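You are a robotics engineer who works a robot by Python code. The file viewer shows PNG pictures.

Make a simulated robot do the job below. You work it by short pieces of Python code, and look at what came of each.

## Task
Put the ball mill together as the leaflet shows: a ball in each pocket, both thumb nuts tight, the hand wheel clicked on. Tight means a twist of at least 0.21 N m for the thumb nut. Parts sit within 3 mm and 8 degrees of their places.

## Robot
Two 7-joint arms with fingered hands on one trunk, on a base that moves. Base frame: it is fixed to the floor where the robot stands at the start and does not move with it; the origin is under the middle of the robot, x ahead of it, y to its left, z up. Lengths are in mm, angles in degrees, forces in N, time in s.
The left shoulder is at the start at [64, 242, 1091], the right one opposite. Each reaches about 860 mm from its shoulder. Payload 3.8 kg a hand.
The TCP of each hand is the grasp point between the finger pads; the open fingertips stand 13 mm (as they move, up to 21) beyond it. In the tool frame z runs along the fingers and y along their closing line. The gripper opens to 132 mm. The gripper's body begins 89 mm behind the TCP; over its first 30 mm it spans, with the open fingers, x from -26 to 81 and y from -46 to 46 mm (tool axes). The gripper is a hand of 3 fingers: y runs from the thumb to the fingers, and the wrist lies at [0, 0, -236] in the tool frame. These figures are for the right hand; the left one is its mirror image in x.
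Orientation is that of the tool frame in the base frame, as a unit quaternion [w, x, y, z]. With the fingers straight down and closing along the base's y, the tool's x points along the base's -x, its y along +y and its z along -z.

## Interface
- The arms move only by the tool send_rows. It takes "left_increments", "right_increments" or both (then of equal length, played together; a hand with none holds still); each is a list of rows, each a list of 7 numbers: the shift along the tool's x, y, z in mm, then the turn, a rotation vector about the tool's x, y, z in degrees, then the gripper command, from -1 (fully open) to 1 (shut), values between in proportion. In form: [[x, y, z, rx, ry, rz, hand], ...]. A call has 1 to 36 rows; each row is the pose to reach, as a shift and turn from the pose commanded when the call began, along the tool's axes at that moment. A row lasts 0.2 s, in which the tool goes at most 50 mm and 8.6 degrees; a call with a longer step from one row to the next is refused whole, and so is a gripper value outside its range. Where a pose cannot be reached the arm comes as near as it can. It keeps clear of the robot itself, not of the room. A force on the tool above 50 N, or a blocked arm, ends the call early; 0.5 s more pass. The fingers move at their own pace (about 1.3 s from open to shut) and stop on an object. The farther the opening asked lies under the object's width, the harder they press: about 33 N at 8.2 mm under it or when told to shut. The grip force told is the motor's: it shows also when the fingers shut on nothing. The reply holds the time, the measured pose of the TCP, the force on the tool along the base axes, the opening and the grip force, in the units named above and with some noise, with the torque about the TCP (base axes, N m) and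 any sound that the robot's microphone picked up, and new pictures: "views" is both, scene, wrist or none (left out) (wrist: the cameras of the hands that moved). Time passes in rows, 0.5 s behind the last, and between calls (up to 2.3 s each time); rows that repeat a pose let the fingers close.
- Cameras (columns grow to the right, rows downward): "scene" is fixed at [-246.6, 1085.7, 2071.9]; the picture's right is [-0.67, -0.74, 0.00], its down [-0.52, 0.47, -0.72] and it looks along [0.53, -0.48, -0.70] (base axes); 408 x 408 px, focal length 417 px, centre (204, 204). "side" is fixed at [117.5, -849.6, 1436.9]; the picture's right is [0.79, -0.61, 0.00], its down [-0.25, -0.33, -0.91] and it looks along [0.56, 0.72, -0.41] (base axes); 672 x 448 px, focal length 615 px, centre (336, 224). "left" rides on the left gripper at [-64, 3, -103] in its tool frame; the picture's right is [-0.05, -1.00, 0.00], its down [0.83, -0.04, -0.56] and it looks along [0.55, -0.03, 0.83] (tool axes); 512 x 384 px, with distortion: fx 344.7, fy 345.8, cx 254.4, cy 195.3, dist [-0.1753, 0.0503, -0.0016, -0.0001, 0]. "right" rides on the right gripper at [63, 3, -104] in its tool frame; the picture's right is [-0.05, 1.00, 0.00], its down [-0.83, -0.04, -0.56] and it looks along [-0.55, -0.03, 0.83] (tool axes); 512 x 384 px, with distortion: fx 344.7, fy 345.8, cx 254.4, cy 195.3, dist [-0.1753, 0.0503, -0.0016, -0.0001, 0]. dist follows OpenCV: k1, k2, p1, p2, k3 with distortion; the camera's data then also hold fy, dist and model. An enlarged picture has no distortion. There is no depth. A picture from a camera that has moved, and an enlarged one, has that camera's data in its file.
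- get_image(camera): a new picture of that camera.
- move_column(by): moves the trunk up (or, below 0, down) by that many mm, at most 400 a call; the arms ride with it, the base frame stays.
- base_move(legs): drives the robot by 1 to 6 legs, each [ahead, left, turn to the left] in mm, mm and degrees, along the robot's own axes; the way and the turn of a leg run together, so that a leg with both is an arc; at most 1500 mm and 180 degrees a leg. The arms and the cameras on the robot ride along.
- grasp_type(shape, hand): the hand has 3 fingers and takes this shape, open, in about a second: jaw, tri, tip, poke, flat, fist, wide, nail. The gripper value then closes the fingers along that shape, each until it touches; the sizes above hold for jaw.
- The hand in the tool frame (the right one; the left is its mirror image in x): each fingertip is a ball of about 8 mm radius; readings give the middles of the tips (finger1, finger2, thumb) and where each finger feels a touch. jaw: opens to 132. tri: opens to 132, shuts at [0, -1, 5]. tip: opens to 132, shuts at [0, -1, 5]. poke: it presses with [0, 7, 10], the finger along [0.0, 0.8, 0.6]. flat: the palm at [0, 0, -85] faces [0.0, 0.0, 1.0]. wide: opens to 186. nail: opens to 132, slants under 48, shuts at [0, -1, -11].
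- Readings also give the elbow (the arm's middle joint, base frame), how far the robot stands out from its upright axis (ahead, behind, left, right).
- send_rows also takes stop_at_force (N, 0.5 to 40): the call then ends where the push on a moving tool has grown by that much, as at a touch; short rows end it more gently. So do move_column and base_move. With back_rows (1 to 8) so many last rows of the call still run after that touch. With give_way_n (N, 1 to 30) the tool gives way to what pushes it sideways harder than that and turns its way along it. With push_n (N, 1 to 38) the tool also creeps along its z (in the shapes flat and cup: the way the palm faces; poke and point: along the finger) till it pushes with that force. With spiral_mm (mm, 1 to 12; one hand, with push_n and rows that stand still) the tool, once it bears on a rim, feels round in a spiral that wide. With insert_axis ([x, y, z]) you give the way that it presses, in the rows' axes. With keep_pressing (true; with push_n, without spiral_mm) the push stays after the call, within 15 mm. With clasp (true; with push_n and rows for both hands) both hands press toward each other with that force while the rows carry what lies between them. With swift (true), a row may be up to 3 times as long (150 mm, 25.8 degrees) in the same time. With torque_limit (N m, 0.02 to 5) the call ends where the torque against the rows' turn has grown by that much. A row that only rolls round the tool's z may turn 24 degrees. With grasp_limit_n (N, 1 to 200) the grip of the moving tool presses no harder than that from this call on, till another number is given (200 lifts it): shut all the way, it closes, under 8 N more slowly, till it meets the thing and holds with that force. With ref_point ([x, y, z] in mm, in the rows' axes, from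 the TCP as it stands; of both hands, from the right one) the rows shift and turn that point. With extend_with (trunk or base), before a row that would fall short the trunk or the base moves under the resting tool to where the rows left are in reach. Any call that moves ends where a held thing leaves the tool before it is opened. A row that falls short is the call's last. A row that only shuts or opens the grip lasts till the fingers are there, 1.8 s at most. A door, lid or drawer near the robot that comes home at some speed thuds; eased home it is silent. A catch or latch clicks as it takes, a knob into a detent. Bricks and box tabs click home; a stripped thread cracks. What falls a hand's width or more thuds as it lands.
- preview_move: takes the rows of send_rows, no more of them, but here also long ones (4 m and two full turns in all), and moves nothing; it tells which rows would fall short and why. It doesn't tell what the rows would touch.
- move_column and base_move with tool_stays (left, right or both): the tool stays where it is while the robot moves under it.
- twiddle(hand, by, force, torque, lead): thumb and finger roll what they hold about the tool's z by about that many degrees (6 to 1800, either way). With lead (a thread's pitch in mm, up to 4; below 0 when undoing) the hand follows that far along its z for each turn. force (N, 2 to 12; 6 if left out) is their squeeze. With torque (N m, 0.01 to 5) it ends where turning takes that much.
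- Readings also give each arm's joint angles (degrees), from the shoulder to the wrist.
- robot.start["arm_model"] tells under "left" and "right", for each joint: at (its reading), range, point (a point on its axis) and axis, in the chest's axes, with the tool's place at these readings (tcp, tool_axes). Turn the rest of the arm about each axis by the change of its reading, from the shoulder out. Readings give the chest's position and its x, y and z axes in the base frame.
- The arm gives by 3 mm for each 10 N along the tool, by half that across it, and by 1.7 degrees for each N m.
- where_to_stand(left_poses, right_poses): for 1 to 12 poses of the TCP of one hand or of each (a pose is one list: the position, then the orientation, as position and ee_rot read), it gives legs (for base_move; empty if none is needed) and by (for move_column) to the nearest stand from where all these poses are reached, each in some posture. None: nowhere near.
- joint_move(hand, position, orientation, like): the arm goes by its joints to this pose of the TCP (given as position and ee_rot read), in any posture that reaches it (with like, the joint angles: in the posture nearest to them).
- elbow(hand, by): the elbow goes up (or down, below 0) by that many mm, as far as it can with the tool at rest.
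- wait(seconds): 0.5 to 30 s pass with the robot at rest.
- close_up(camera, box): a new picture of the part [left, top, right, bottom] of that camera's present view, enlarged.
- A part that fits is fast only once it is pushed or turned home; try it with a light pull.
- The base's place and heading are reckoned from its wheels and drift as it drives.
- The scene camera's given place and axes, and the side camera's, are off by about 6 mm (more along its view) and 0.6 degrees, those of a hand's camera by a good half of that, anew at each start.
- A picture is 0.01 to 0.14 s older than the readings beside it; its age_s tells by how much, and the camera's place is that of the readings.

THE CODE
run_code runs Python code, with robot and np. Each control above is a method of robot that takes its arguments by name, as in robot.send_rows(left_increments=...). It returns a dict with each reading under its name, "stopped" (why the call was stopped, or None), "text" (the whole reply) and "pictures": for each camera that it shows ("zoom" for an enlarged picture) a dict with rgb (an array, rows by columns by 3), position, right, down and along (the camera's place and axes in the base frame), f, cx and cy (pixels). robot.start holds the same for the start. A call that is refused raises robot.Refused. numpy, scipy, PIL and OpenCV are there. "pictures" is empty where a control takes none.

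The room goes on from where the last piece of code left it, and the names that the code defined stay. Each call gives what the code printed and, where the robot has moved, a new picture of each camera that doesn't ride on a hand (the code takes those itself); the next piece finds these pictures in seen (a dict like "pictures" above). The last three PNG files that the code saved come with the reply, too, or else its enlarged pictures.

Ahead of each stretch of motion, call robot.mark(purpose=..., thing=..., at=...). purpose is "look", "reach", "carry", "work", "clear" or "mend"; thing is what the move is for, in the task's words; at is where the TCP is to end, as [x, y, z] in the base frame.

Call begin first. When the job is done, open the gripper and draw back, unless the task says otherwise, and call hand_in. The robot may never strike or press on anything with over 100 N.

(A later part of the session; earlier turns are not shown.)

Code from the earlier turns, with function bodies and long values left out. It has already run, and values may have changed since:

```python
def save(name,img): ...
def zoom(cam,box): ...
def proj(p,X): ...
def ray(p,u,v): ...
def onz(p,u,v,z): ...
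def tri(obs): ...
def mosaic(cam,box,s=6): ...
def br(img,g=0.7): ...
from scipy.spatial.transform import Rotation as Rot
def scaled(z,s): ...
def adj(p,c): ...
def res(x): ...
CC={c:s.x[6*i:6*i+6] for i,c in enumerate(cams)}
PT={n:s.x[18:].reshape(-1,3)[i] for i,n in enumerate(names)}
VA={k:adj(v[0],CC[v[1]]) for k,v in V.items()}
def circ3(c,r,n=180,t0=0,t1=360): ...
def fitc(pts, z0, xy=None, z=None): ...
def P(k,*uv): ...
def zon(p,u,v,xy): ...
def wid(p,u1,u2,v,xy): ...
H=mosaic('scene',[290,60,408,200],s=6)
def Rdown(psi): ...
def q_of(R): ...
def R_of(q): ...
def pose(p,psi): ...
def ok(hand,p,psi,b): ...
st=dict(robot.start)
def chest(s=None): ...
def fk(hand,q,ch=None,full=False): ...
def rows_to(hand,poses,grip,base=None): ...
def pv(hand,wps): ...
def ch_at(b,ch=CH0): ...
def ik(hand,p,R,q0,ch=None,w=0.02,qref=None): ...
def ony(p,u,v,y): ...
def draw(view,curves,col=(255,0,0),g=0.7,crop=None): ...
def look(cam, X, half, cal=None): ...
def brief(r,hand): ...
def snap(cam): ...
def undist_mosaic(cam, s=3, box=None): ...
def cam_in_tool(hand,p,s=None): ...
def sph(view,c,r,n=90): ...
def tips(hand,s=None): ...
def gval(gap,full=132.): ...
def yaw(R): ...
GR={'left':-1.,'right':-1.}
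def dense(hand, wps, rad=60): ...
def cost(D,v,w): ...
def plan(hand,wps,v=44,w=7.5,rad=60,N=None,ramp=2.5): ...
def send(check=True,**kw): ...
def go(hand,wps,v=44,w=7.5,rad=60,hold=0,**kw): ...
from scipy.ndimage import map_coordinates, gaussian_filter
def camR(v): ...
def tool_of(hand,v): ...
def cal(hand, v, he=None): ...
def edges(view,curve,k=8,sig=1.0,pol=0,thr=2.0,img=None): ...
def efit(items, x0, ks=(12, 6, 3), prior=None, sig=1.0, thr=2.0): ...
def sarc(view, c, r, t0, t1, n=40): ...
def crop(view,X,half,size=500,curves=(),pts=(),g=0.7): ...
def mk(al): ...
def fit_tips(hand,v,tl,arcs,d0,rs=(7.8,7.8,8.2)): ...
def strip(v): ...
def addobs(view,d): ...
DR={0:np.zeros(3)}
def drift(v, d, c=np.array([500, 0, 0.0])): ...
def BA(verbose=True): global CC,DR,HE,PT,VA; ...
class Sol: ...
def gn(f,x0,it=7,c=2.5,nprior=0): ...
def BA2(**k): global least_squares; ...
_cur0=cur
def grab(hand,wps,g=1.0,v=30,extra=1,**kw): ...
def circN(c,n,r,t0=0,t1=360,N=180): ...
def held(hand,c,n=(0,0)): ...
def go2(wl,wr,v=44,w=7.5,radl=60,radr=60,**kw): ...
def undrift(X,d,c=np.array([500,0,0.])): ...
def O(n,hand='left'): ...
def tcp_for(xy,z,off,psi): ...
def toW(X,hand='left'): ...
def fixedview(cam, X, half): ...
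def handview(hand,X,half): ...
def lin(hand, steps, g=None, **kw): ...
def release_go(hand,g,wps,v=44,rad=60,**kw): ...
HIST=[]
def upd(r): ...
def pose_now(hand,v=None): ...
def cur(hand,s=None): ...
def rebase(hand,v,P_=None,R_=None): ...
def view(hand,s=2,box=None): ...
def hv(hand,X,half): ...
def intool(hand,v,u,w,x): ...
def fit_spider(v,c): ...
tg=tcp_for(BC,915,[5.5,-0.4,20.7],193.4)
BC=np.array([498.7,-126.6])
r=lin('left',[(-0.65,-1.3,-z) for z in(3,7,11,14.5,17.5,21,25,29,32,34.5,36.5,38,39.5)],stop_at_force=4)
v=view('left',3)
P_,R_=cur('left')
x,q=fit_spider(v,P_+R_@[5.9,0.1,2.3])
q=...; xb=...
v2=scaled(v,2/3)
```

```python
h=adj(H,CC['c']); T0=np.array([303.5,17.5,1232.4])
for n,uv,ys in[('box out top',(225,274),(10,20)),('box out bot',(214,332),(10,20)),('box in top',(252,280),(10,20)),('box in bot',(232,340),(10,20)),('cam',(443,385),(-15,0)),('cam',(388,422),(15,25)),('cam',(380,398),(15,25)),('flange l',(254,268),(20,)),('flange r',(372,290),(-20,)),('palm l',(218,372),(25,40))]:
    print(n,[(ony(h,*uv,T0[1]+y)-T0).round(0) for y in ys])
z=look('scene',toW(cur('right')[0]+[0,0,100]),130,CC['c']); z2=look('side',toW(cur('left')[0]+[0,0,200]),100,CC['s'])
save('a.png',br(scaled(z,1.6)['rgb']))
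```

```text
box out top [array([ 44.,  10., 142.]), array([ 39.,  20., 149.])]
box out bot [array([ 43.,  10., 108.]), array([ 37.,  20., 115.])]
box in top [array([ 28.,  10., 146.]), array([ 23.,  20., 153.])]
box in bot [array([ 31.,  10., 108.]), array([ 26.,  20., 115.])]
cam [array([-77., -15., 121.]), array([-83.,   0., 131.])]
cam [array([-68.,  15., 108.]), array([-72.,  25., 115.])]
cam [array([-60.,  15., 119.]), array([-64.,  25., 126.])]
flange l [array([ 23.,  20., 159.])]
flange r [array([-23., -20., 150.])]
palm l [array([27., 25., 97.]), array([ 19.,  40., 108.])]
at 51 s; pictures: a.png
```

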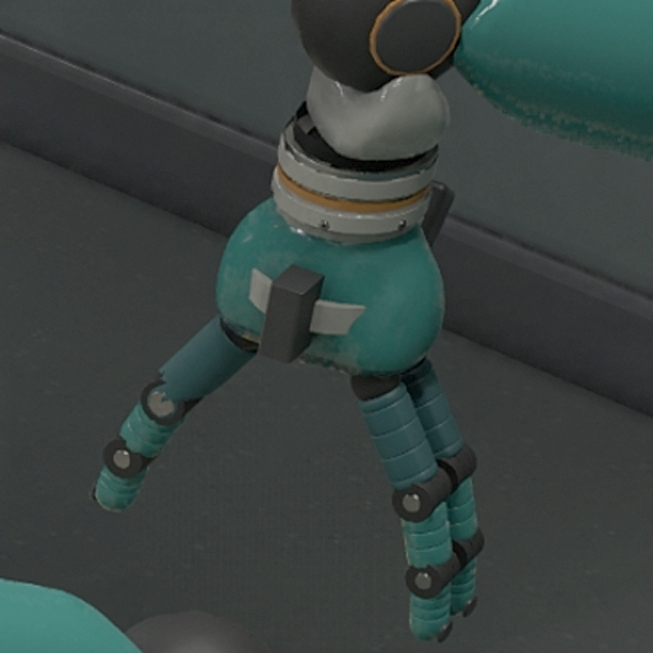

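```python
t=np.array([onz(v2,*uv,x[2]-6.3)[:2] for uv in[(402,174),(638,133),(808,277),(517,581),(680,562),(368,505)]])-x[:2]
print('blades',np.linalg.norm(t,axis=1),np.degrees(np.arctan2(t[:,1],t[:,0]))%45)
BLADE=float(np.mean(np.degrees(np.arctan2(t[:,1],t[:,0]))%45))
# ---- pose tracking: commanded pose, steadied by readings
OFF={'left':np.array([2.1,0.8,0.9]),'right':np.array([0.7,0.4,1.0])}
EST={}
def meas(hand):
    Pc,Rc=tool_of(hand,snap(hand)); P_,R_=_cur0(hand)
    return (P_+Pc-OFF[hand])/2,Rot.from_rotvec(0.5*Rot.from_matrix(Rc@R_.T).as_rotvec()).as_matrix()@R_
for h_ in('left','right'): EST[h_]=[*meas(h_),0.7**2]
def track(hand,row,stopped):
    P_,R_,var=EST[hand]; Pm,Rm=meas(hand)
    Pp=P_+R_@np.array(row[:3]); Rp=R_@Rot.from_rotvec(np.radians(row[3:6])).as_matrix()
    var=var+0.25**2+(0.0015*np.linalg.norm(row[:3]))**2; k=var/(var+0.7**2)
    if stopped or np.linalg.norm(Pm-Pp)>3.5: k=1.; var=0.7**2/(1e-9+1)
    else: var*=1-k
    kr=1. if np.degrees(Rot.from_matrix(Rm@Rp.T).magnitude())>0.5 else 0.4
    EST[hand]=[Pp+k*(Pm-Pp),Rot.from_rotvec(kr*Rot.from_matrix(Rm@Rp.T).as_rotvec()).as_matrix()@Rp,var]
    return Pm-Pp
def resync(hand): EST[hand]=[*meas(hand),0.7**2]
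def pose_now(hand,v=None): return EST[hand][0].copy(),EST[hand][1].copy()
def brief(r,hand):
    out=['stopped=%s'%str(r.get('stopped'))[:90]] if r.get('stopped') else []
    for k,n in(('position','pos'),('wrist_force','F'),('mean force','Fm'),('ft_torque','T'),('finger_gap','gap'),('grasp_force','grip'),('touch','touch'),('joint angles','q')):
        if r.get(hand+'_'+k) is not None: out.append('%s=%s'%(n,np.round(r[hand+'_'+k]).astype(int).tolist() if n=='q' else r[hand+'_'+k]))
    known=('position','ee_rot','wrist_force','ft_torque','finger_gap','grasp_force','shape','fingertips','joint angles','elbow','touch','mean force')
    for k,v in r.items():
        if k in('stopped','text','pictures','time','trunk travel left (down, up)','robot x, y, heading','stands out','chest position','chest axes') or 'joints allow' in k or k.startswith('stopped in'): continue
        if any(k==h+'_'+x for h in('left','right') for x in known): continue
        out.append('%s=%s'%(k,v))
    print('t=%s'%r.get('time'),hand[0].upper(),' '.join(out))
def send(check=True,**kw):
    if check:
        pr=robot.preview_move(**{k:v for k,v in kw.items() if k.endswith('_increments')})
        for k,v in pr.items():
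            if 'fall short' in k: raise RuntimeError(k+': '+str(v))
    kw.pop('views',None); r=upd(robot.send_rows(**kw))
    for h in('left','right'):
        if h+'_increments' in kw:
            GR[h]=kw[h+'_increments'][-1][6]; brief(r,h)
            d=track(h,kw[h+'_increments'][-1],bool(r['stopped']) or 'push_n' in kw); print('   est',EST[h][0],'yaw %.1f'%(yaw(EST[h][1])%360),'innov',d)
    return r
# ---- clearance check
def hand_spheres(hand,gap,extra=()):
    S=[]
    def seg(a,b,ra,rb,n=4):
        for t in np.linspace(0,1,n): S.append([*(np.array(a)*(1-t)+np.array(b)*t),ra*(1-t)+rb*t])
    for x_ in(-12,12):
        a=(x_,gap/2+7.5,5); b=(x_,30+.31*gap,-16); c=(x_,47+.1*gap,-48); d=(x_,33,-92); seg(a,b,9.5,11,3); seg(b,c,11,12); seg(c,d,12,12)
    a=(0,-gap/2-9,4); b=(0,-23-.37*gap,-16); c=(0,-52-.08*gap,-48); d=(0,-33,-92); seg(a,b,9.5,11,3); seg(b,c,11,13); seg(c,d,13,13)
    seg((0,-18,-112),(0,18,-112),28,28,3); seg((0,0,-140),(0,0,-200),35,38); S.append([0,0,-236,52])
    m=1 if hand=='left' else -1
    seg((35*m,0,-113),(35*m,0,-138),12,12,3); seg((-66*m,-8,-110),(-66*m,14,-110),20,20,3); seg((-72*m,3,-122),(-30*m,3,-125),20,10,3)
    return np.array(S+[list(e) for e in extra],float)
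OBS={}
def setobs():
    for n,k,r_,zt in[('vessel body','vessel',39,952),('vessel flange','vessel',46,860),('vessel boss','vessel',17,977),('vessel pin','vessel',5,991),('postL','postL',9,964),('studL','postL',4.5,988),('postR','postR',9,964),('studR','postR',4.5,988),('shaft','shaft',8,1021),('holder','shaft',14,890),('w1','w1',29,879),('w2','w2',29,879),('w3','w3',29,879),('wheel','wheel',29,876),('nut1','nut1',15,880),('nut2','nut2',15,880),('ring','ring',51,863),('ring boss','ring',16,888),('lid','lid',66,874),('lid boss','lid',23,888)]:
        OBS[n]=[*O(k)[:2],r_,zt]
    for n,X,r_,zt in[('glass',[620,738,0],61,1035),('firing',[491,556,0],45,930),('firing base',[491,556,0],105,872),('brown',[482,793,0],56,880),('rodA',[590,-420,0],8,945),('rodB',[600,-460,0],8,945)]:
        OBS[n]=[*undrift(X,DR[2])[:2],r_,zt]
setobs(); OBS['bowl']=[498.3,-126.6,60,910]
LEAF=[(undrift([739,93,851],DR[2]),undrift([754,-321,851],DR[2])),(undrift([716,750,851],DR[2]),undrift([727,334,851],DR[2]))]
def clear(hand,Q,extra=(),skip=(),gap=None,top=4):
    P_,R_=cur(hand); Q=np.vstack([np.r_[P_,Q[0,3]+((yaw(R_)-Q[0,3]+180)%360-180),GR[hand]],Q]); best={}
    Qd=np.stack([np.interp(np.arange(0,len(Q)-.9,.25),np.arange(len(Q)),Q[:,k]) for k in range(5)],1)
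    for q in Qd:
        S=hand_spheres(hand,gap or (1-q[4])*66,extra); X=q[:3]+S[:,:3]@Rdown(q[3]).T
        D={}
        for n,(ox,oy,r_,zt) in OBS.items():
            if n in skip: continue
            a=np.hypot(X[:,0]-ox,X[:,1]-oy)-r_; b=X[:,2]-zt
            D[n]=(np.where((a>0)&(b>0),np.hypot(a,b),np.maximum(a,b))-S[:,3]).min()
        for i,(A,B_) in enumerate(LEAF):
            e=(B_-A); L=np.linalg.norm(e); e=e/L; f=np.array([-e[1],e[0],0]); up=f*0.48+np.array([0,0,.877])
            d=X-A; C=A+np.outer(np.clip(d@e,0,L),e)+np.outer(np.clip(d@up,0,305),up); D['leaf%d'%i]=(np.linalg.norm(X-C,axis=1)-S[:,3]).min()
        o='right' if hand=='left' else 'left'; So=hand_spheres(o,st[o+'_finger_gap']); Po,Ro=cur(o); Xo=Po+So[:,:3]@Ro.T
        D['other hand']=(np.linalg.norm(X[:,None]-Xo[None],axis=2)-S[:,3:4]-So[:,3][None]).min()
        for n,d in D.items():
            if n not in best or d<best[n][0]: best[n]=(round(float(d),1),q[:3].round().astype(int).tolist())
    return sorted(best.items(),key=lambda a:a[1][0])[:top]
P_,R_=cur('left'); print(P_,yaw(R_)); b=O('b4'); print([O('b%d'%i).round(1) for i in range(8)])
GR['left']=gval(46)
wp=[(P_+[0,0,45],None,gval(48)),([545,-60,1020],200,gval(40)),([555,190,1020],205,gval(38)),([b[0],b[1],990],205),([b[0],b[1],925],205)]
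rows,Q=plan('left',wp,rad=[25,70,60,40]); print(len(rows),clear('left',Q,skip=('bowl',))); print(robot.preview_move(left_increments=rows)['text'][:200])
GR['left']=1.0; save('a.png',np.zeros((8,8,3)))
```

```text
blades [48.49 49.04 48.83 48.69 48.25 49.04] [2.06 1.89 1.66 1.86 2.31 1.7 ]
[ 496.3  -120.87  899.68] -166.72593959237946
[array([598.2, 234.8, 872.8]), array([599. , 286. , 872.6]), array([599.5, 335.8, 872.6]), array([599.9, 386.2, 872.6]), array([548. , 235.7, 872.6]), array([548.6, 286.5, 872.6]), array([548.8, 336.3, 872.7]), array([549.8, 386.6, 872.6])]
14 [('studL', (9.9, [496, -121, 900])), ('postL', (28.4, [496, -121, 900])), ('vessel pin', (32.8, [551, 94, 1020])), ('shaft', (33.8, [549, 228, 979]))]
every row is in reach
left fingertips at the last pose, as now bent (base frame): [[523.0, 237.0, 920.0], [528.0, 213.0, 920.0], [573.0, 247.0, 921.0]]
at 51 s; pictures: scene, side, a.png
```

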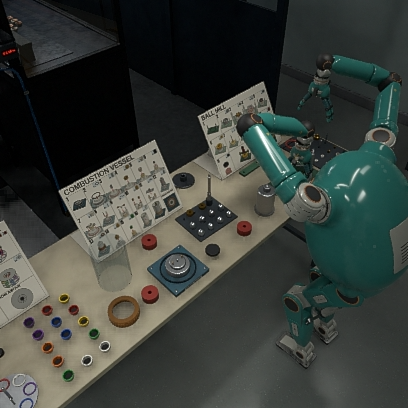

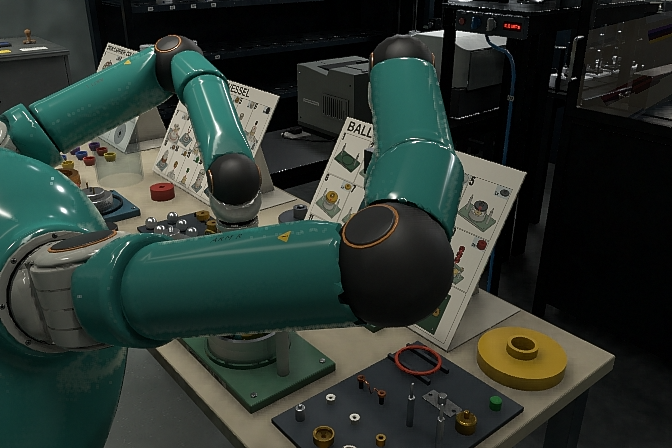

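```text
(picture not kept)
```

```python
robot.mark(purpose='clear',thing='spider',at=[b[0],b[1],925])
r=release_go('left',gval(47),wp,rad=[22,70,60,40],hold=0) if False else release_go('left',gval(47),wp,rad=[22,70,60,40])
print(r['left_fingertips'],r['left_elbow'])
v=view('left',3); L6=v
BALL={i:O('b%d'%i)+[0,0,-1] for i in range(8)}
def fit_ball(v,c,z=None,r=12.5,ks=(14,7,3),a0=180,a1=360):
    f=lambda x:sarc(v,[x[0],x[1],x[2]],r,a0,a1,60)
    return efit([(v,f)],c,ks=ks,prior=[6,6,.3 if z is None else z])
cs=[]
for i in range(8):
    uv=proj(v,BALL[i])[0]
    if 40<uv[0]<v['rgb'].shape[1]-40 and 40<uv[1]<v['rgb'].shape[0]-40: cs.append(sph(v,BALL[i],12.5))
save('a.png',draw(scaled(v,2/3),cs))
```

```text
t=54.7 L pos=[546.8, 235.4, 925.5] F=[0.6, 0.2, 1.0] T=[0.03, -0.01, 0.03] gap=37.1 grip=0.1 q=[124, 94, -96, 134, -77, 78, 88]
   est [547.05 235.64 925.22] yaw 205.1 innov [-1.53 -0.08  0.34]
[[-11.9, 26.8, 6.5], [12.0, 27.2, 5.5], [-0.6, -27.9, 3.8]] [383.1, 482.0, 1216.6]
at 55 s; pictures: scene, side, a.png
```

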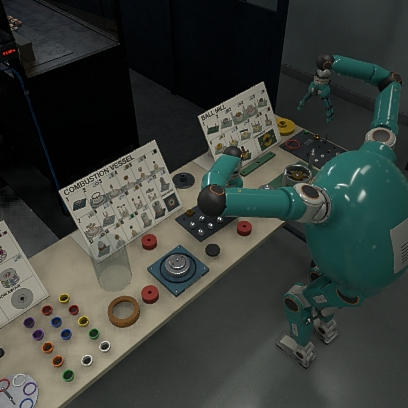

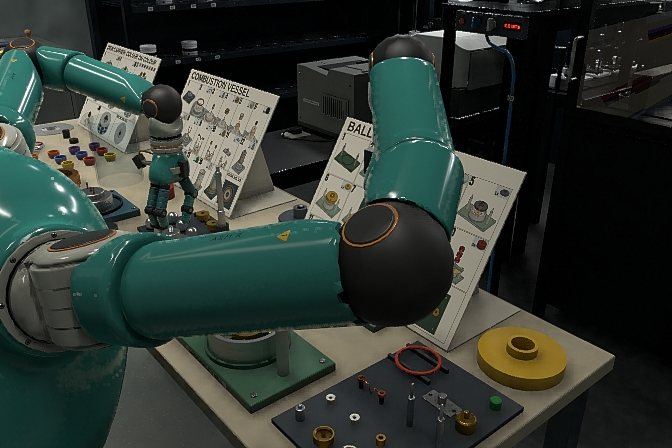

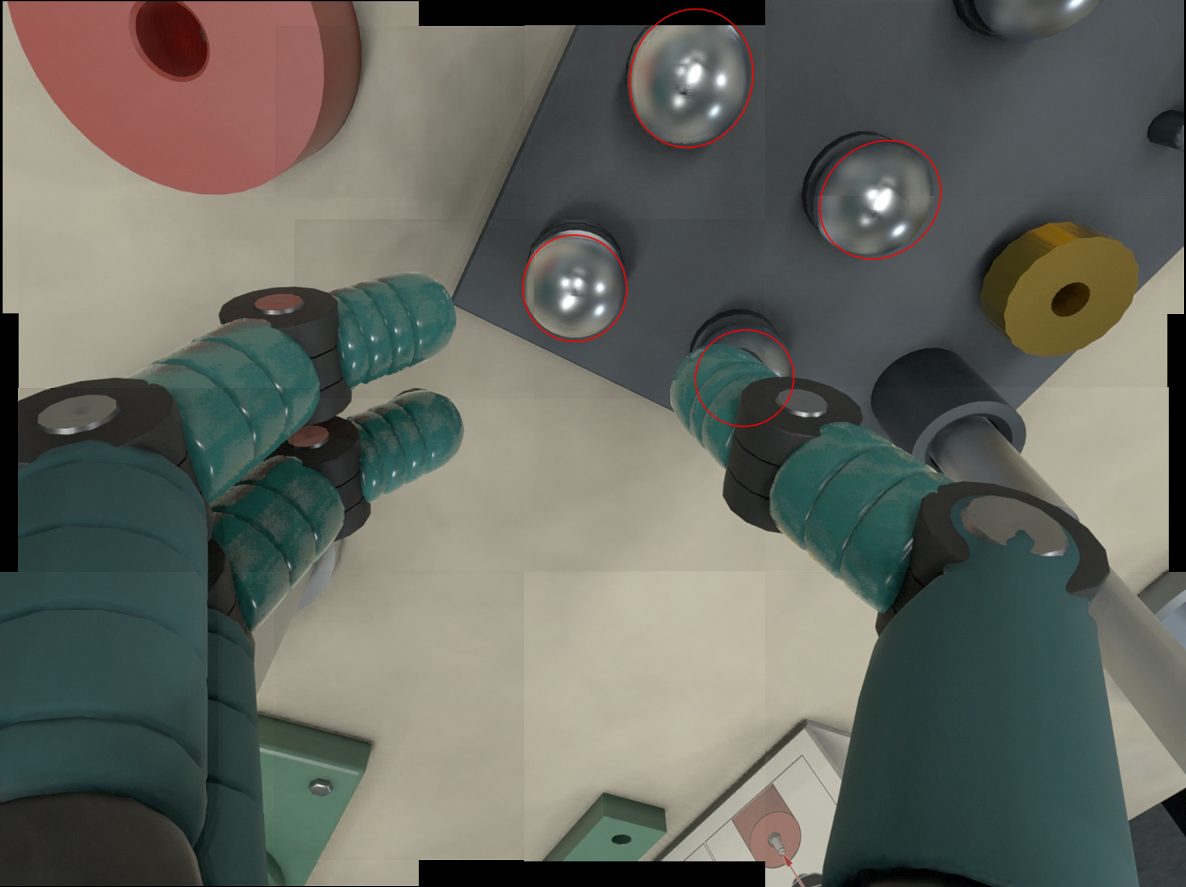

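```python
x,q,E=fit_ball(v,BALL[4],a0=170,a1=370,ks=(6,4,2)); print(x,q,x-BALL[4])
x5,q,E=fit_ball(v,BALL[1],a0=190,a1=370,ks=(6,4,2)); print(x5,q,x5-BALL[1])
dB=np.r_[((x-BALL[4])[:2]+(x5-BALL[1])[:2])/2,0]
for i in BALL: BALL[i]=BALL[i]+dB
tg=tcp_for(BALL[4],BALL[4][2],[0,1,6.3],205)
rows,Q=plan('left',[(tg,205,gval(36))],v=25); print(clear('left',Q))
robot.mark(purpose='reach',thing='ball',at=tg.tolist())
r=grab('left',[(tg,205,gval(36))],v=25,extra=1,grasp_limit_n=12)
print(r['left_fingertips'])
def ball_in_hand():
    P_,R_=cur('left'); c=P_+R_@[0,1,6]; v=hv('left',c,30)
    x,q,E=efit([(v,lambda x:sarc(v,x,12.5,215,335,40)),(v,lambda x:sarc(v,x,12.5,50,120,40))],c,ks=(16,8,3),prior=[5,5,5])
    return R_.T@(x-P_),q,v,x
t,q,v,x=ball_in_hand(); print(t,q); save('a.png',draw(v,[sph(v,x,12.5)]))
```

```text
[547.57 236.64 871.55] (0.12, 0.96, 48) [-0.45  0.95 -0.03]
[597.2  286.31 871.58] (0.77, 0.66, 38) [-1.85  0.33 -0.  ]
[('w1', (16.3, [548, 237, 878])), ('shaft', (35.8, [548, 237, 881])), ('holder', (41.9, [548, 237, 878])), ('nut1', (52.3, [548, 237, 878]))]
t=57.4 L pos=[548.8, 237.0, 877.7] F=[-0.4, -0.5, -0.8] Fm=[-0.18, -0.11, -0.01] T=[-0.03, 0.04, 0.0] gap=16.8 grip=8.0 touch=[[-6.4, 9.6, 5.9], [7.6, 11.2, 6.4], [-0.6, -11.9, 5.0]] q=[119, 92, -100, 134, -85, 72, 89]
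   est [547.89 236.55 877.98] yaw 205.0 innov [ 0.26 -0.45  0.23]
[[-12.4, 15.7, 5.0], [12.2, 16.3, 5.7], [0.2, -18.3, 4.0]]
[2.66 0.83 9.13] (0.3, 0.84, 73)
at 57 s; pictures: scene, side, a.png
```

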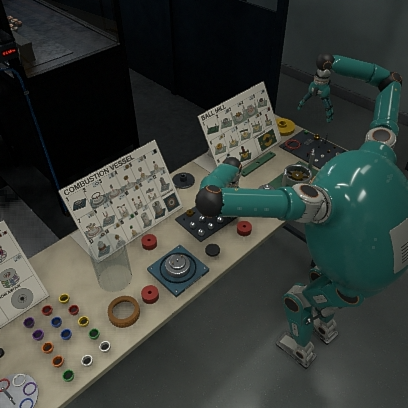

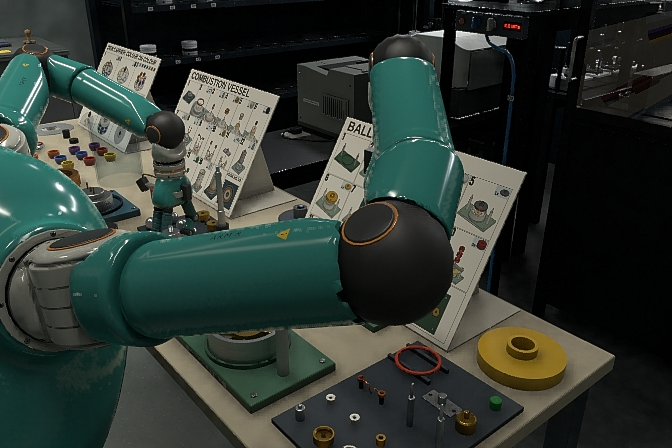

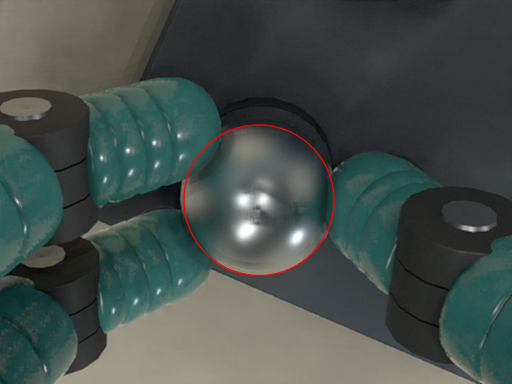

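```python
BC=np.array([498.2,-126.6]); RIM=910.0
def pocket(k): a=np.radians(BLADE+22.5+45*k); return BC+38.2*np.array([np.cos(a),np.sin(a)])
BH=[0.3,0.9,6.3]
def carry_wp(k,psi=205,z=RIM+17):
    P_,R_=cur('left'); t=tcp_for(pocket(k),0,BH,psi); t[2]=z
    return [([P_[0],P_[1],950],None),([553,min(P_[1]-40,190),1008],psi),([560,-55,1008],psi),([t[0],t[1],965],psi),(t,psi)],[35,70,60,25]
BALLX=[(0,1,6.3,12.5)]
wp,rad=carry_wp(4); rows,Q=plan('left',wp,rad=rad); print(len(rows),clear('left',Q,BALLX,gap=18))
robot.mark(purpose='carry',thing='ball',at=wp[-1][0].tolist())
r=go('left',wp,rad=rad)
def fit_bowl(v,show=False):
    xb,q,E=efit([(v,lambda x:circ3(x[:3],59.7,160))],[*BC,RIM],ks=(14,7,3,2),prior=[5,5,2]); return xb,q
v=view('left',3); xb,q=fit_bowl(v); print(xb,q)
def blades(c,a,z): return [np.array([[c[0]+rr*np.cos(t),c[1]+rr*np.sin(t),z] for rr in(24.4,48.8)]) for t in np.radians(a+45*np.arange(8))]
save('a.png',draw(scaled(v,2/3),[circ3(xb,59.7)]+blades(xb,BLADE,xb[2]-19.8)))
```

```text
15 [('bowl', (-1.8, [464, -142, 927])), ('w1', (20.2, [548, 237, 878])), ('studL', (21.8, [551, -40, 1004])), ('postL', (32.3, [543, -59, 1000]))]
t=58.9 L stopped=stopped in row 6 (left hand): the held thing left the tool; the commanded pose is now the  pos=[550.0, 205.2, 984.7] F=[0.4, 0.9, -0.2] T=[-0.06, -0.01, 0.02] gap=0.0 grip=3.9 q=[133, 90, -92, 130, -68, 84, 90]
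   est [550.41 204.57 985.16] yaw 204.9 innov [ 86.31 346.3   58.16]
[ 491.38 -127.7   909.63] (0.57, 0.64, 25)
at 61 s; pictures: scene, side, a.png
```

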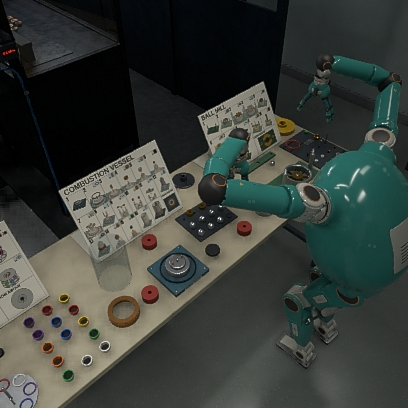

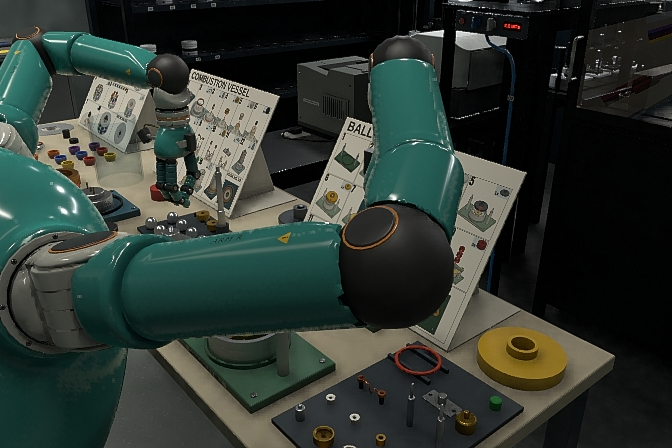

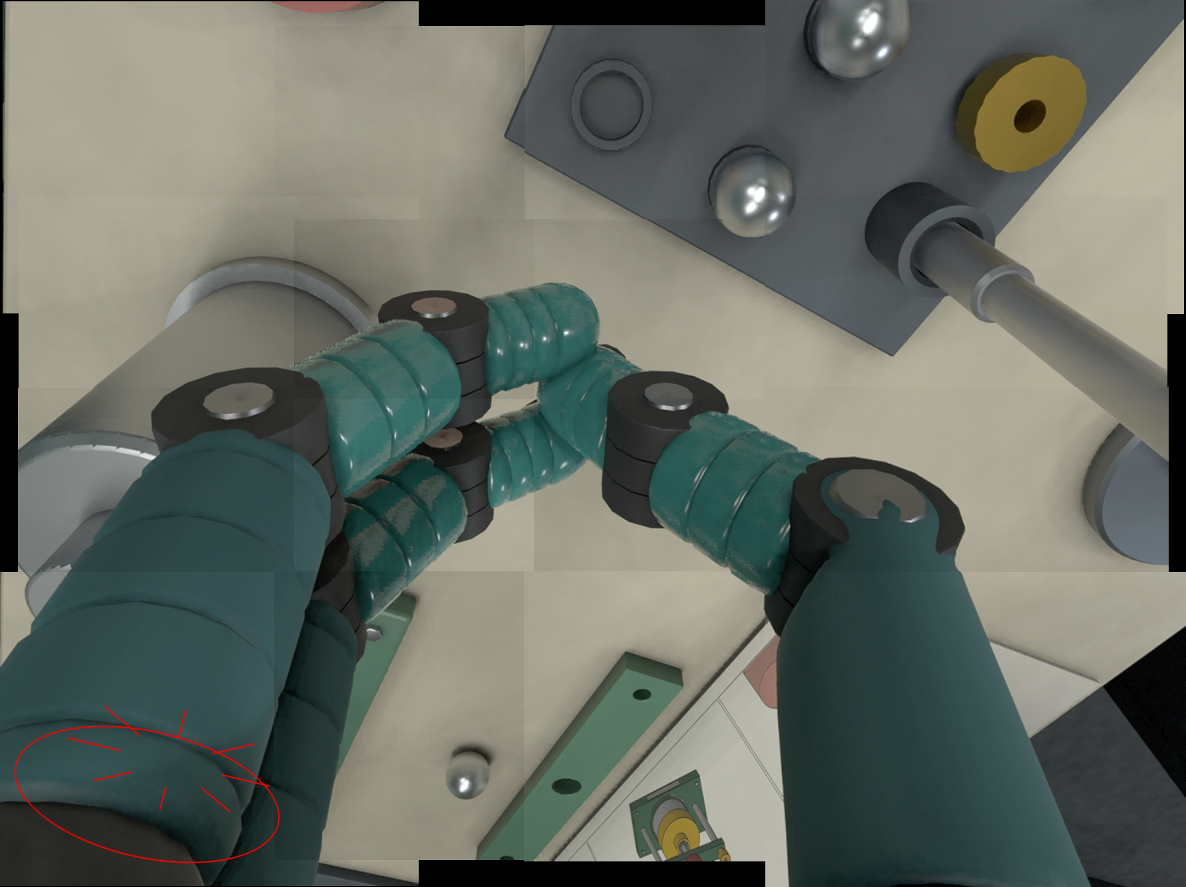

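```python
print(HIST[-1]['text'][-700:])
print(onz(scaled(v,2/3),468,777,863))
v=view('left',2); save('a.png',br(v['rgb']))
v=view('right',2); save('b.png',br(v['rgb']))
```

```text
orque: [-0.05, 0.0, -0.02]
right_finger_gap: 131.7
right_grasp_force: 0.1
right_shape: jaw
right_fingertips: [[12.5, 73.3, 5.2], [-12.2, 75.0, 4.6], [0.4, -75.2, 4.4]]
right_joint angles: [114.7, 92.0, -61.2, 111.8, 114.3, -106.2, -138.4]
right_elbow: [407.6, -538.9, 1210.9]
left joints allow a turn about the tool's z of: [260.0, -80.0]
trunk travel left (down, up): [-403.0, 78.0]
robot x, y, heading: [177.2, -30.8, 0.5]
stands out: [505.0, 280.0, 566.0, 575.0]
chest position: [209.9, -30.0, 1104.2]
chest axes: [[0.9178, 0.0093, -0.3968], [-0.011, 0.9999, -0.0021], [0.3968, 0.0064, 0.9179]]
stopped in row 6 (left hand): the held thing left the tool; the commanded pose is now the measured one
[ 642.77 -113.75  863.  ]
at 63 s; pictures: a.png, b.png
```

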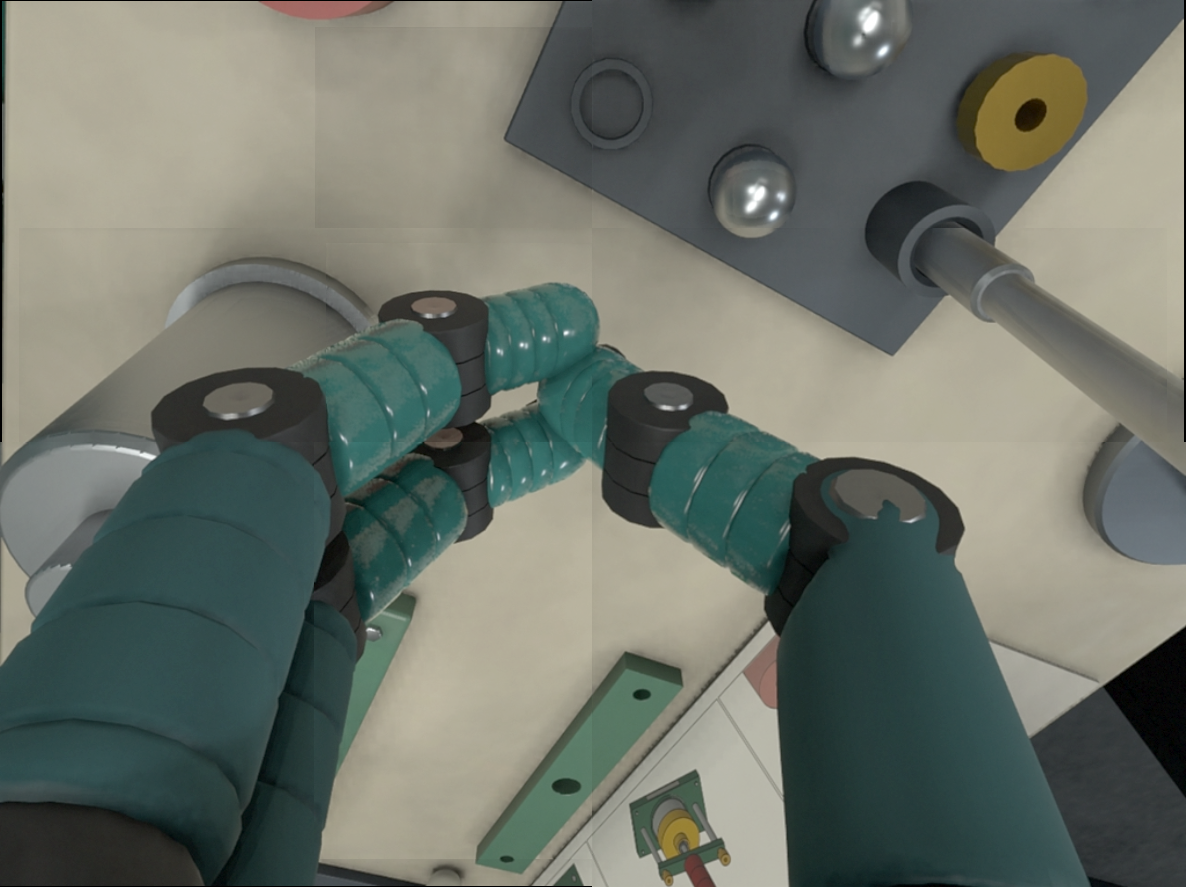

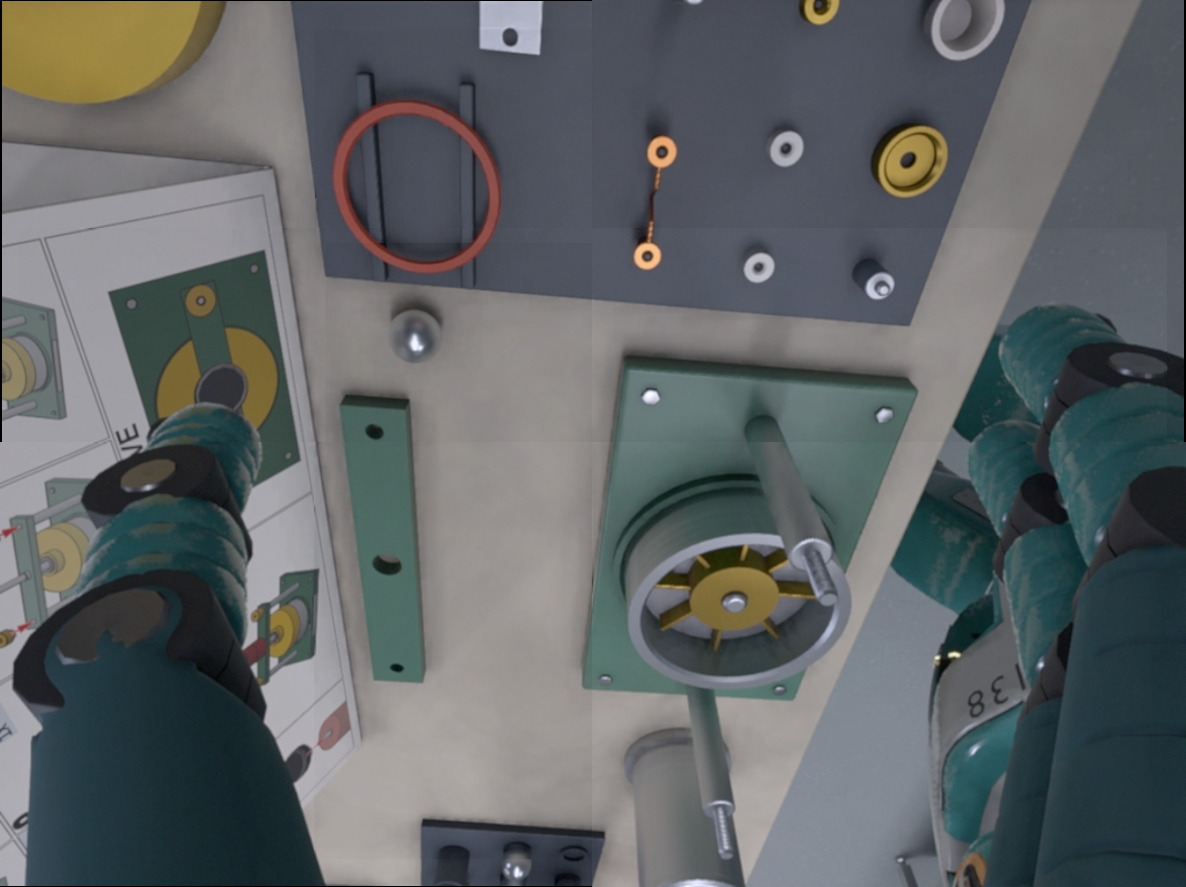

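```python
print('before',onz(v,416,338,863))
v=view('right',2)
def find_ball(v,c,win=70):
    g=v['rgb'].astype(float).mean(2); uv=proj(v,c)[0].astype(int); sub=gaussian_filter(g,2)[max(0,uv[1]-win):uv[1]+win,max(0,uv[0]-win):uv[0]+win]
    j,i=np.unravel_index(sub.argmax(),sub.shape); return onz(v,i+max(0,uv[0]-win),j+max(0,uv[1]-win),866)
print(find_ball(v,[680,-250,863]))
save('b.png',br(v['rgb'][150:550,200:700]))
```

```text
before [ 679.76 -248.19  863.  ]
[ 679.66 -245.88  866.  ]
at 63 s; pictures: b.png
```

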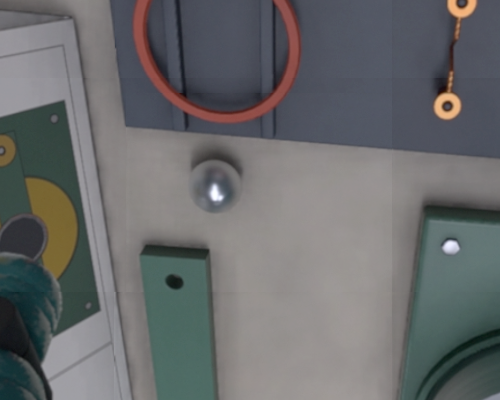

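```python
s1=VA['S1']; ims=[]
for n in('b7','b3','b2','b0'):
    c=PT[n]; x,q,E=efit([(s1,lambda x:sarc(s1,c+x[0]*s1['right']+x[1]*s1['down'],x[2],-10,190,80))],[0,0,12.2],ks=(5,3,2)); print(n,x,q)
    ims.append(crop(s1,c,20,300,[],E[0][0][E[0][2]]))
vl=view('left',3)
for i in(0,1):
    c=BALL[i]; x,q,E=efit([(vl,lambda x:sarc(vl,[x[0],x[1],871],x[2],170,370,80))],[c[0],c[1],12.2],ks=(9,5,2)); print(i,x,q,c)
c=BALL[4]; x,q,E=efit([(vl,lambda x:circ3([x[0],x[1],861],x[2]))],[c[0],c[1],9.6],ks=(6,3,2)); print('ring in',x,q)
x,q,E=efit([(vl,lambda x:circ3([x[0],x[1],861],x[2]))],[c[0],c[1],12],ks=(4,3,2)); print('ring out',x,q)
print('ring height', zon(s1,973,709,PT['b0']+np.r_[-12*s1['along'][:2]/np.linalg.norm(s1['along'][:2]),0])[2], [zon(s1,975,vv,PT['b0']+np.r_[-12*s1['along'][:2]/np.linalg.norm(s1['along'][:2]),0])[2].round(1) for vv in(706,716)],PT['b0'])
vr=hv('right',[680,-248,863],30); x,q,E=efit([(vr,lambda x:sarc(vr,[x[0],x[1],862],x[2],150,390,80))],[680,-248,12.2],ks=(14,7,3,2)); print('loose',x,q); LOOSE=np.r_[x[:2],862]
ims.append(crop(vr,LOOSE,20,300,[],E[0][0][E[0][2]]))
save('a.png',np.hstack(ims))
```

```text
b7 [ 0.23  0.31 12.63] (0.1, 1.0, 79)
b3 [ 0.16  0.24 12.6 ] (0.08, 1.0, 79)
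b2 [-0.02  0.21 12.65] (0.17, 0.95, 76)
b0 [-1.2  -0.68 11.43] (0.39, 0.89, 72)
0 [596.94 235.12  11.34] (0.48, 0.82, 67) [597.02 235.43 871.77]
1 [596.7  286.61  11.95] (0.82, 0.63, 57) [597.9  286.62 871.58]
ring in [546.13 236.7    9.66] (0.13, 1.0, 180)
ring out [546.13 236.66  12.16] (0.22, 0.99, 180)
ring height 862.4880824368454 [np.float64(863.6), np.float64(859.7)] [606.31 229.   872.74]
loose [ 680.33 -248.35   12.76] (0.15, 0.93, 57)
at 63 s; pictures: a.png
```

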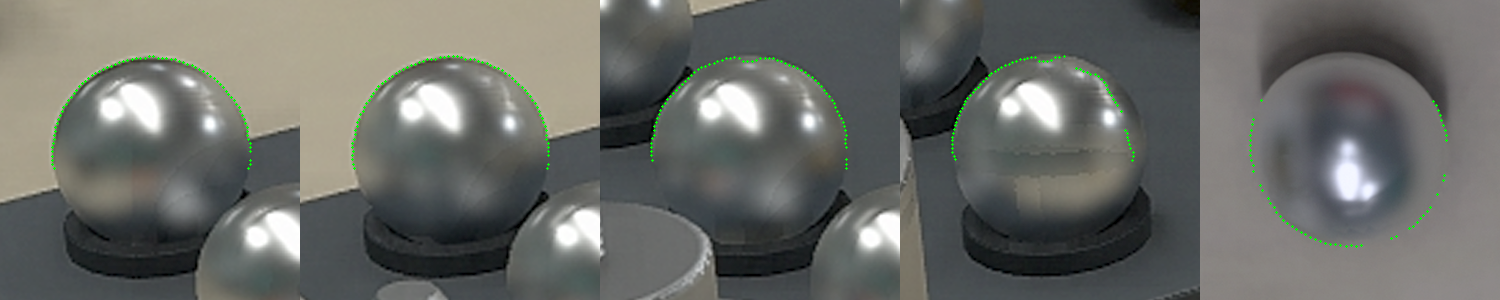

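```python
for i in BALL: BALL[i]=BALL[i]+[-0.5,0,0]; BALL[i][2]=873.0
GR['left']=gval(0)
tg=tcp_for(BALL[5],BALL[5][2],[0,0.8,3.7],205)
wp=[([tg[0],tg[1]-10,960],205,gval(30)),([tg[0],tg[1],915],205,gval(36)),(tg,205,gval(36))]
rows,Q=plan('left',wp,v=25,rad=[40,20]); print(len(rows),clear('left',Q))
robot.mark(purpose='reach',thing='ball',at=tg.tolist())
r=go('left',wp,v=25,rad=[40,20],hold=1)
def ball_in_hand(hand='left',x0=0.):
    P_,R_=cur(hand); v=hv(hand,P_+R_@[0,1,4.5],30)
    f=lambda x:P_+R_@[x0,x[0],x[1]]
    x,q,E=efit([(v,lambda x:sarc(v,f(x),12.7,235,305,40)),(v,lambda x:sarc(v,f(x),12.7,55,115,40))],[1,4.5],ks=(16,8,3),prior=[3,5])
    return x,q,draw(v,[sph(v,f(x),12.7)]+[sph(v,P_+R_@np.array(t),8) for t in st[hand+'_fingertips']])
x,q,i1=ball_in_hand(); print(x,q,r['left_fingertips'])
save('a.png',i1)
```

```text
9 [('w1', (23.9, [548, 287, 877])), ('shaft', (35.2, [550, 228, 977])), ('nut1', (46.6, [548, 287, 877])), ('nut2', (59.8, [548, 287, 877]))]
t=65.0 L pos=[551.3, 284.7, 876.2] F=[-0.2, 0.7, -0.7] T=[0.02, -0.03, -0.02] gap=35.5 grip=0.0 q=[121, 100, -104, 132, -84, 72, 78]
   est [550.55 284.43 876.57] yaw 204.9 innov [ 2.83 -3.01 -0.13]
[2.05 7.03] (0.25, 0.69, 61) [[-12.3, 25.2, 5.6], [11.5, 26.2, 5.6], [-0.4, -27.1, 4.1]]
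at 65 s; pictures: scene, side, a.png
```

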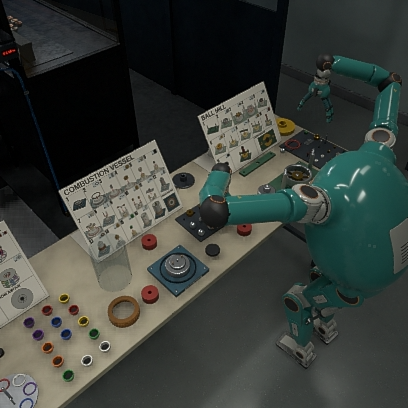

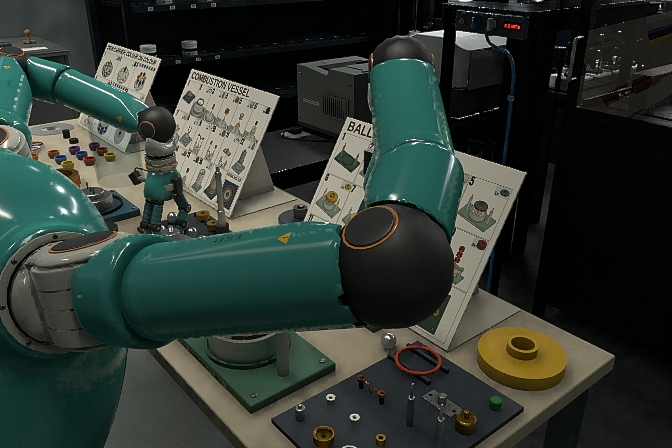

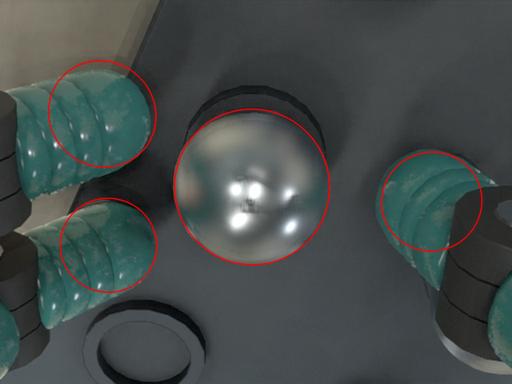

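```python
P_,R_=cur('left'); c=BALL[4]+[0,0,-9]; v=hv('left',c,25)
x,q,E=efit([(v,lambda x:circ3(x[:3],9.5)),(v,lambda x:circ3(x[:3],12.0,120,-160,-10))],c,ks=(14,7,3,2)); print('ring',x,q,R_.T@(x-P_))
i1=draw(v,[circ3(x,9.5),circ3(x,12)])
vb=hv('left',P_+R_@[0,1,4.5],22)
xb,q,E=efit([(vb,lambda y:sarc(vb,y,12.7,150,390,120))],P_+R_@[-1,2,5],ks=(14,7,3,2)); print('ball',xb,q,R_.T@(xb-P_))
i2=draw(vb,[sph(vb,xb,12.7)])
d=xb-vb['position']; xb2=vb['position']+d*(x[2]+8.7-vb['position'][2])/d[2]; print('ball by ring height',xb2,R_.T@(xb2-P_))
save('a.png',np.hstack([i1,i2]))
```

```text
ring [547.54 235.95 863.7 ] (0.33, 0.92, 300) [42.71 23.14 12.87]
ball [548.35 284.27 870.7 ] (0.2, 0.93, 94) [-0.78  2.06  5.86]
ball by ring height [548.02 285.11 872.4 ] [-1.69  2.01  4.16]
at 65 s; pictures: a.png
```

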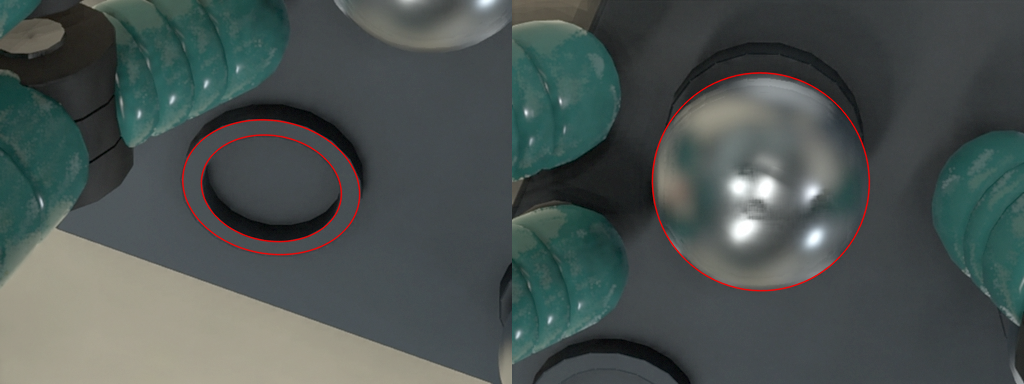

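```python
g0=GR['left']; d=[-1.2,1.2,0.8]
r=send(left_increments=[d+[0,0,0,g0],d+[0,0,0,g0],d+[0,0,0,gval(15.5)],d+[0,0,0,gval(15.5)]])
x,q,i1=ball_in_hand(); print(x,q,r['left_fingertips'])
save('a.png',i1)
```

```text
t=66.8 L pos=[548.6, 288.3, 875.1] F=[1.0, -0.2, 0.2] Fm=[0.31, 0.17, -0.06] T=[-0.01, -0.03, 0.06] gap=19.1 grip=8.4 touch=[[-7.4, 12.2, 5.0], [7.8, 13.3, 4.9], [0.3, -9.3, 4.1]] q=[121, 100, -104, 132, -84, 72, 78]
   est [548.87 286.22 875.55] yaw 204.9 innov [-0.16  2.27 -0.41]
[2.24 3.54] (0.27, 0.81, 63) [[-11.7, 17.4, 5.9], [11.7, 17.0, 4.9], [0.5, -16.9, 3.3]]
at 67 s; pictures: scene, side, a.png
```

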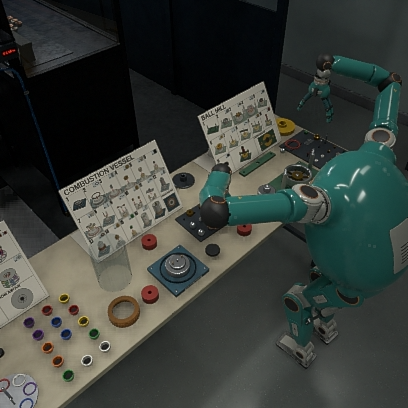

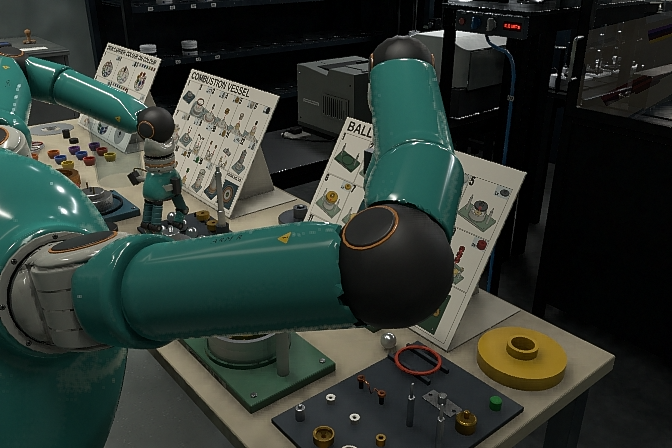

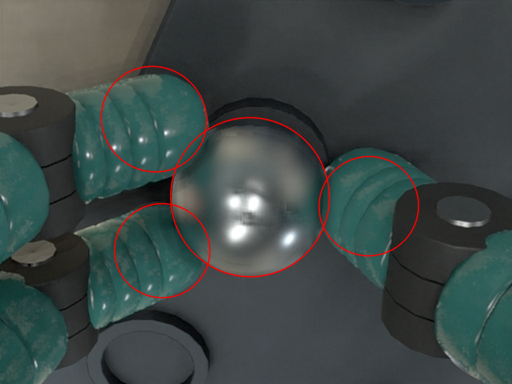

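```python
robot.mark(purpose='carry',thing='ball',at=[464,-142,927])
r=lin('left',[(0,0,1.5),(0,0,4),(0,0,6)])
x,q,i2=ball_in_hand(); print(x,q,r['left_fingertips'])
save('a.png',np.hstack([i1,i2]))
```

```text
t=67.7 L pos=[548.4, 286.3, 881.3] F=[-0.1, -0.5, -0.9] T=[-0.02, -0.02, 0.02] gap=19.1 grip=8.5 touch=[[-7.0, 12.7, 5.1], [8.1, 12.9, 5.5], [0.1, -9.4, 3.7]] q=[121, 101, -104, 132, -84, 73, 78]
   est [548.35 286.3  881.39] yaw 204.9 innov [-1.32  0.2  -0.39]
[2.39 3.59] (0.58, 0.55, 73) [[-11.7, 17.4, 5.9], [12.1, 17.6, 4.8], [0.5, -16.9, 3.3]]
at 68 s; pictures: scene, side, a.png
```

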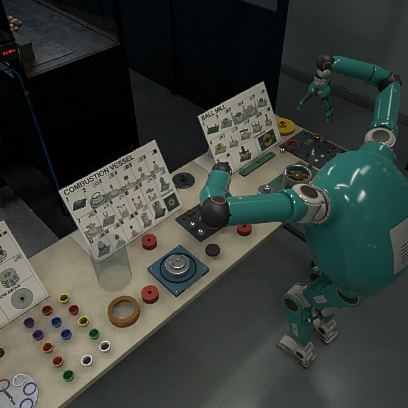

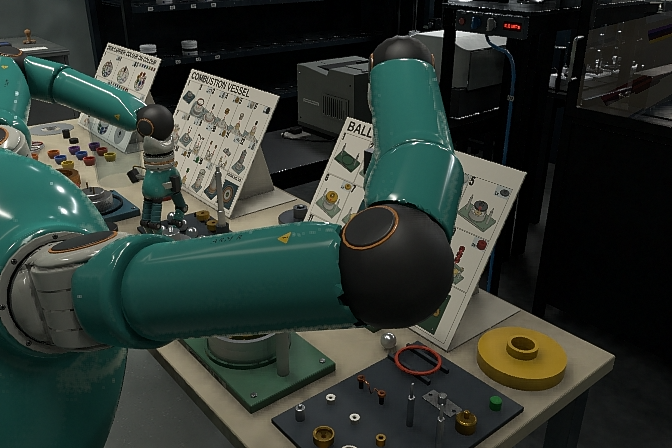

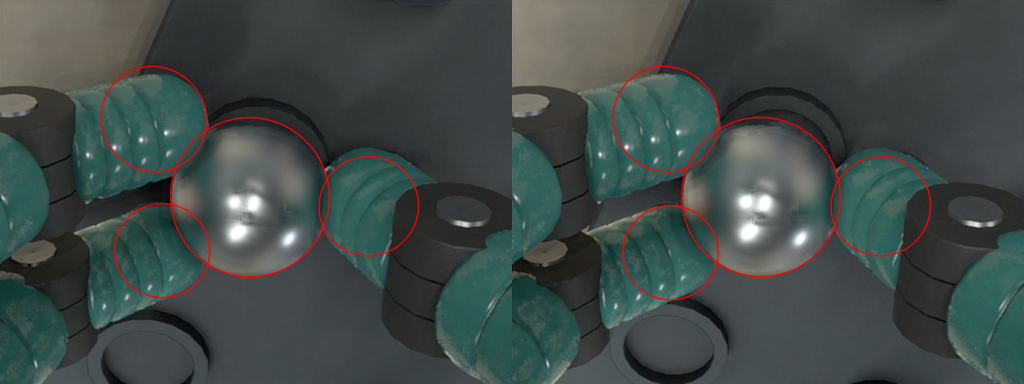

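```python
BH=[0.2,2.0,3.7]; BALLX=[(0,2,3.7,12.7)]
def carry_wp(k,psi=205,z=RIM+17.5):
    P_,R_=cur('left'); t=tcp_for(pocket(k),0,BH,psi); t[2]=z
    return [([P_[0],P_[1],925],None),([552,215,940],psi),([612,120,945],psi),([605,-90,950],psi),([t[0],t[1],945],psi),(t,psi)],[25,45,50,70,20]
for k in range(8):
    wp,rad=carry_wp(k); rows,Q=plan('left',wp,v=36,rad=rad); print(k,pocket(k).round(),len(rows),clear('left',Q,BALLX,gap=18))
```

```text
0 [ 533. -111.] 17 [('bowl', (1.1, [535, -110, 928])), ('shaft', (27.0, [559, 213, 939])), ('w1', (30.7, [548, 286, 881])), ('studL', (32.5, [535, -110, 928]))]
1 [512. -91.] 17 [('bowl', (1.1, [513, -90, 928])), ('shaft', (26.9, [560, 211, 939])), ('studL', (29.5, [513, -90, 928])), ('w1', (30.7, [548, 286, 881]))]
2 [482. -92.] 18 [('bowl', (1.1, [484, -91, 928])), ('shaft', (27.0, [559, 213, 939])), ('postL', (28.9, [484, -91, 928])), ('w1', (30.7, [548, 286, 881]))]
3 [ 462. -113.] 19 [('bowl', (1.1, [464, -112, 928])), ('shaft', (27.2, [558, 215, 938])), ('w1', (30.7, [548, 286, 881])), ('vessel body', (33.6, [581, 169, 942]))]
4 [ 463. -142.] 19 [('bowl', (1.1, [465, -141, 928])), ('shaft', (27.0, [559, 213, 939])), ('w1', (30.7, [548, 286, 881])), ('vessel body', (33.7, [583, 167, 943]))]
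5 [ 485. -162.] 19 [('bowl', (1.1, [486, -161, 928])), ('shaft', (27.1, [559, 214, 938])), ('postR', (30.5, [486, -161, 928])), ('w1', (30.7, [548, 286, 881]))]
6 [ 514. -161.] 18 [('bowl', (1.1, [516, -160, 928])), ('postR', (16.9, [516, -160, 928])), ('studR', (21.2, [516, -160, 928])), ('shaft', (26.9, [560, 211, 939]))]
7 [ 534. -140.] 17 [('bowl', (1.1, [536, -139, 928])), ('shaft', (26.9, [560, 210, 939])), ('w1', (30.7, [548, 286, 881])), ('postR', (30.9, [536, -139, 928]))]
at 68 s; pictures: none, as the robot has not moved
```

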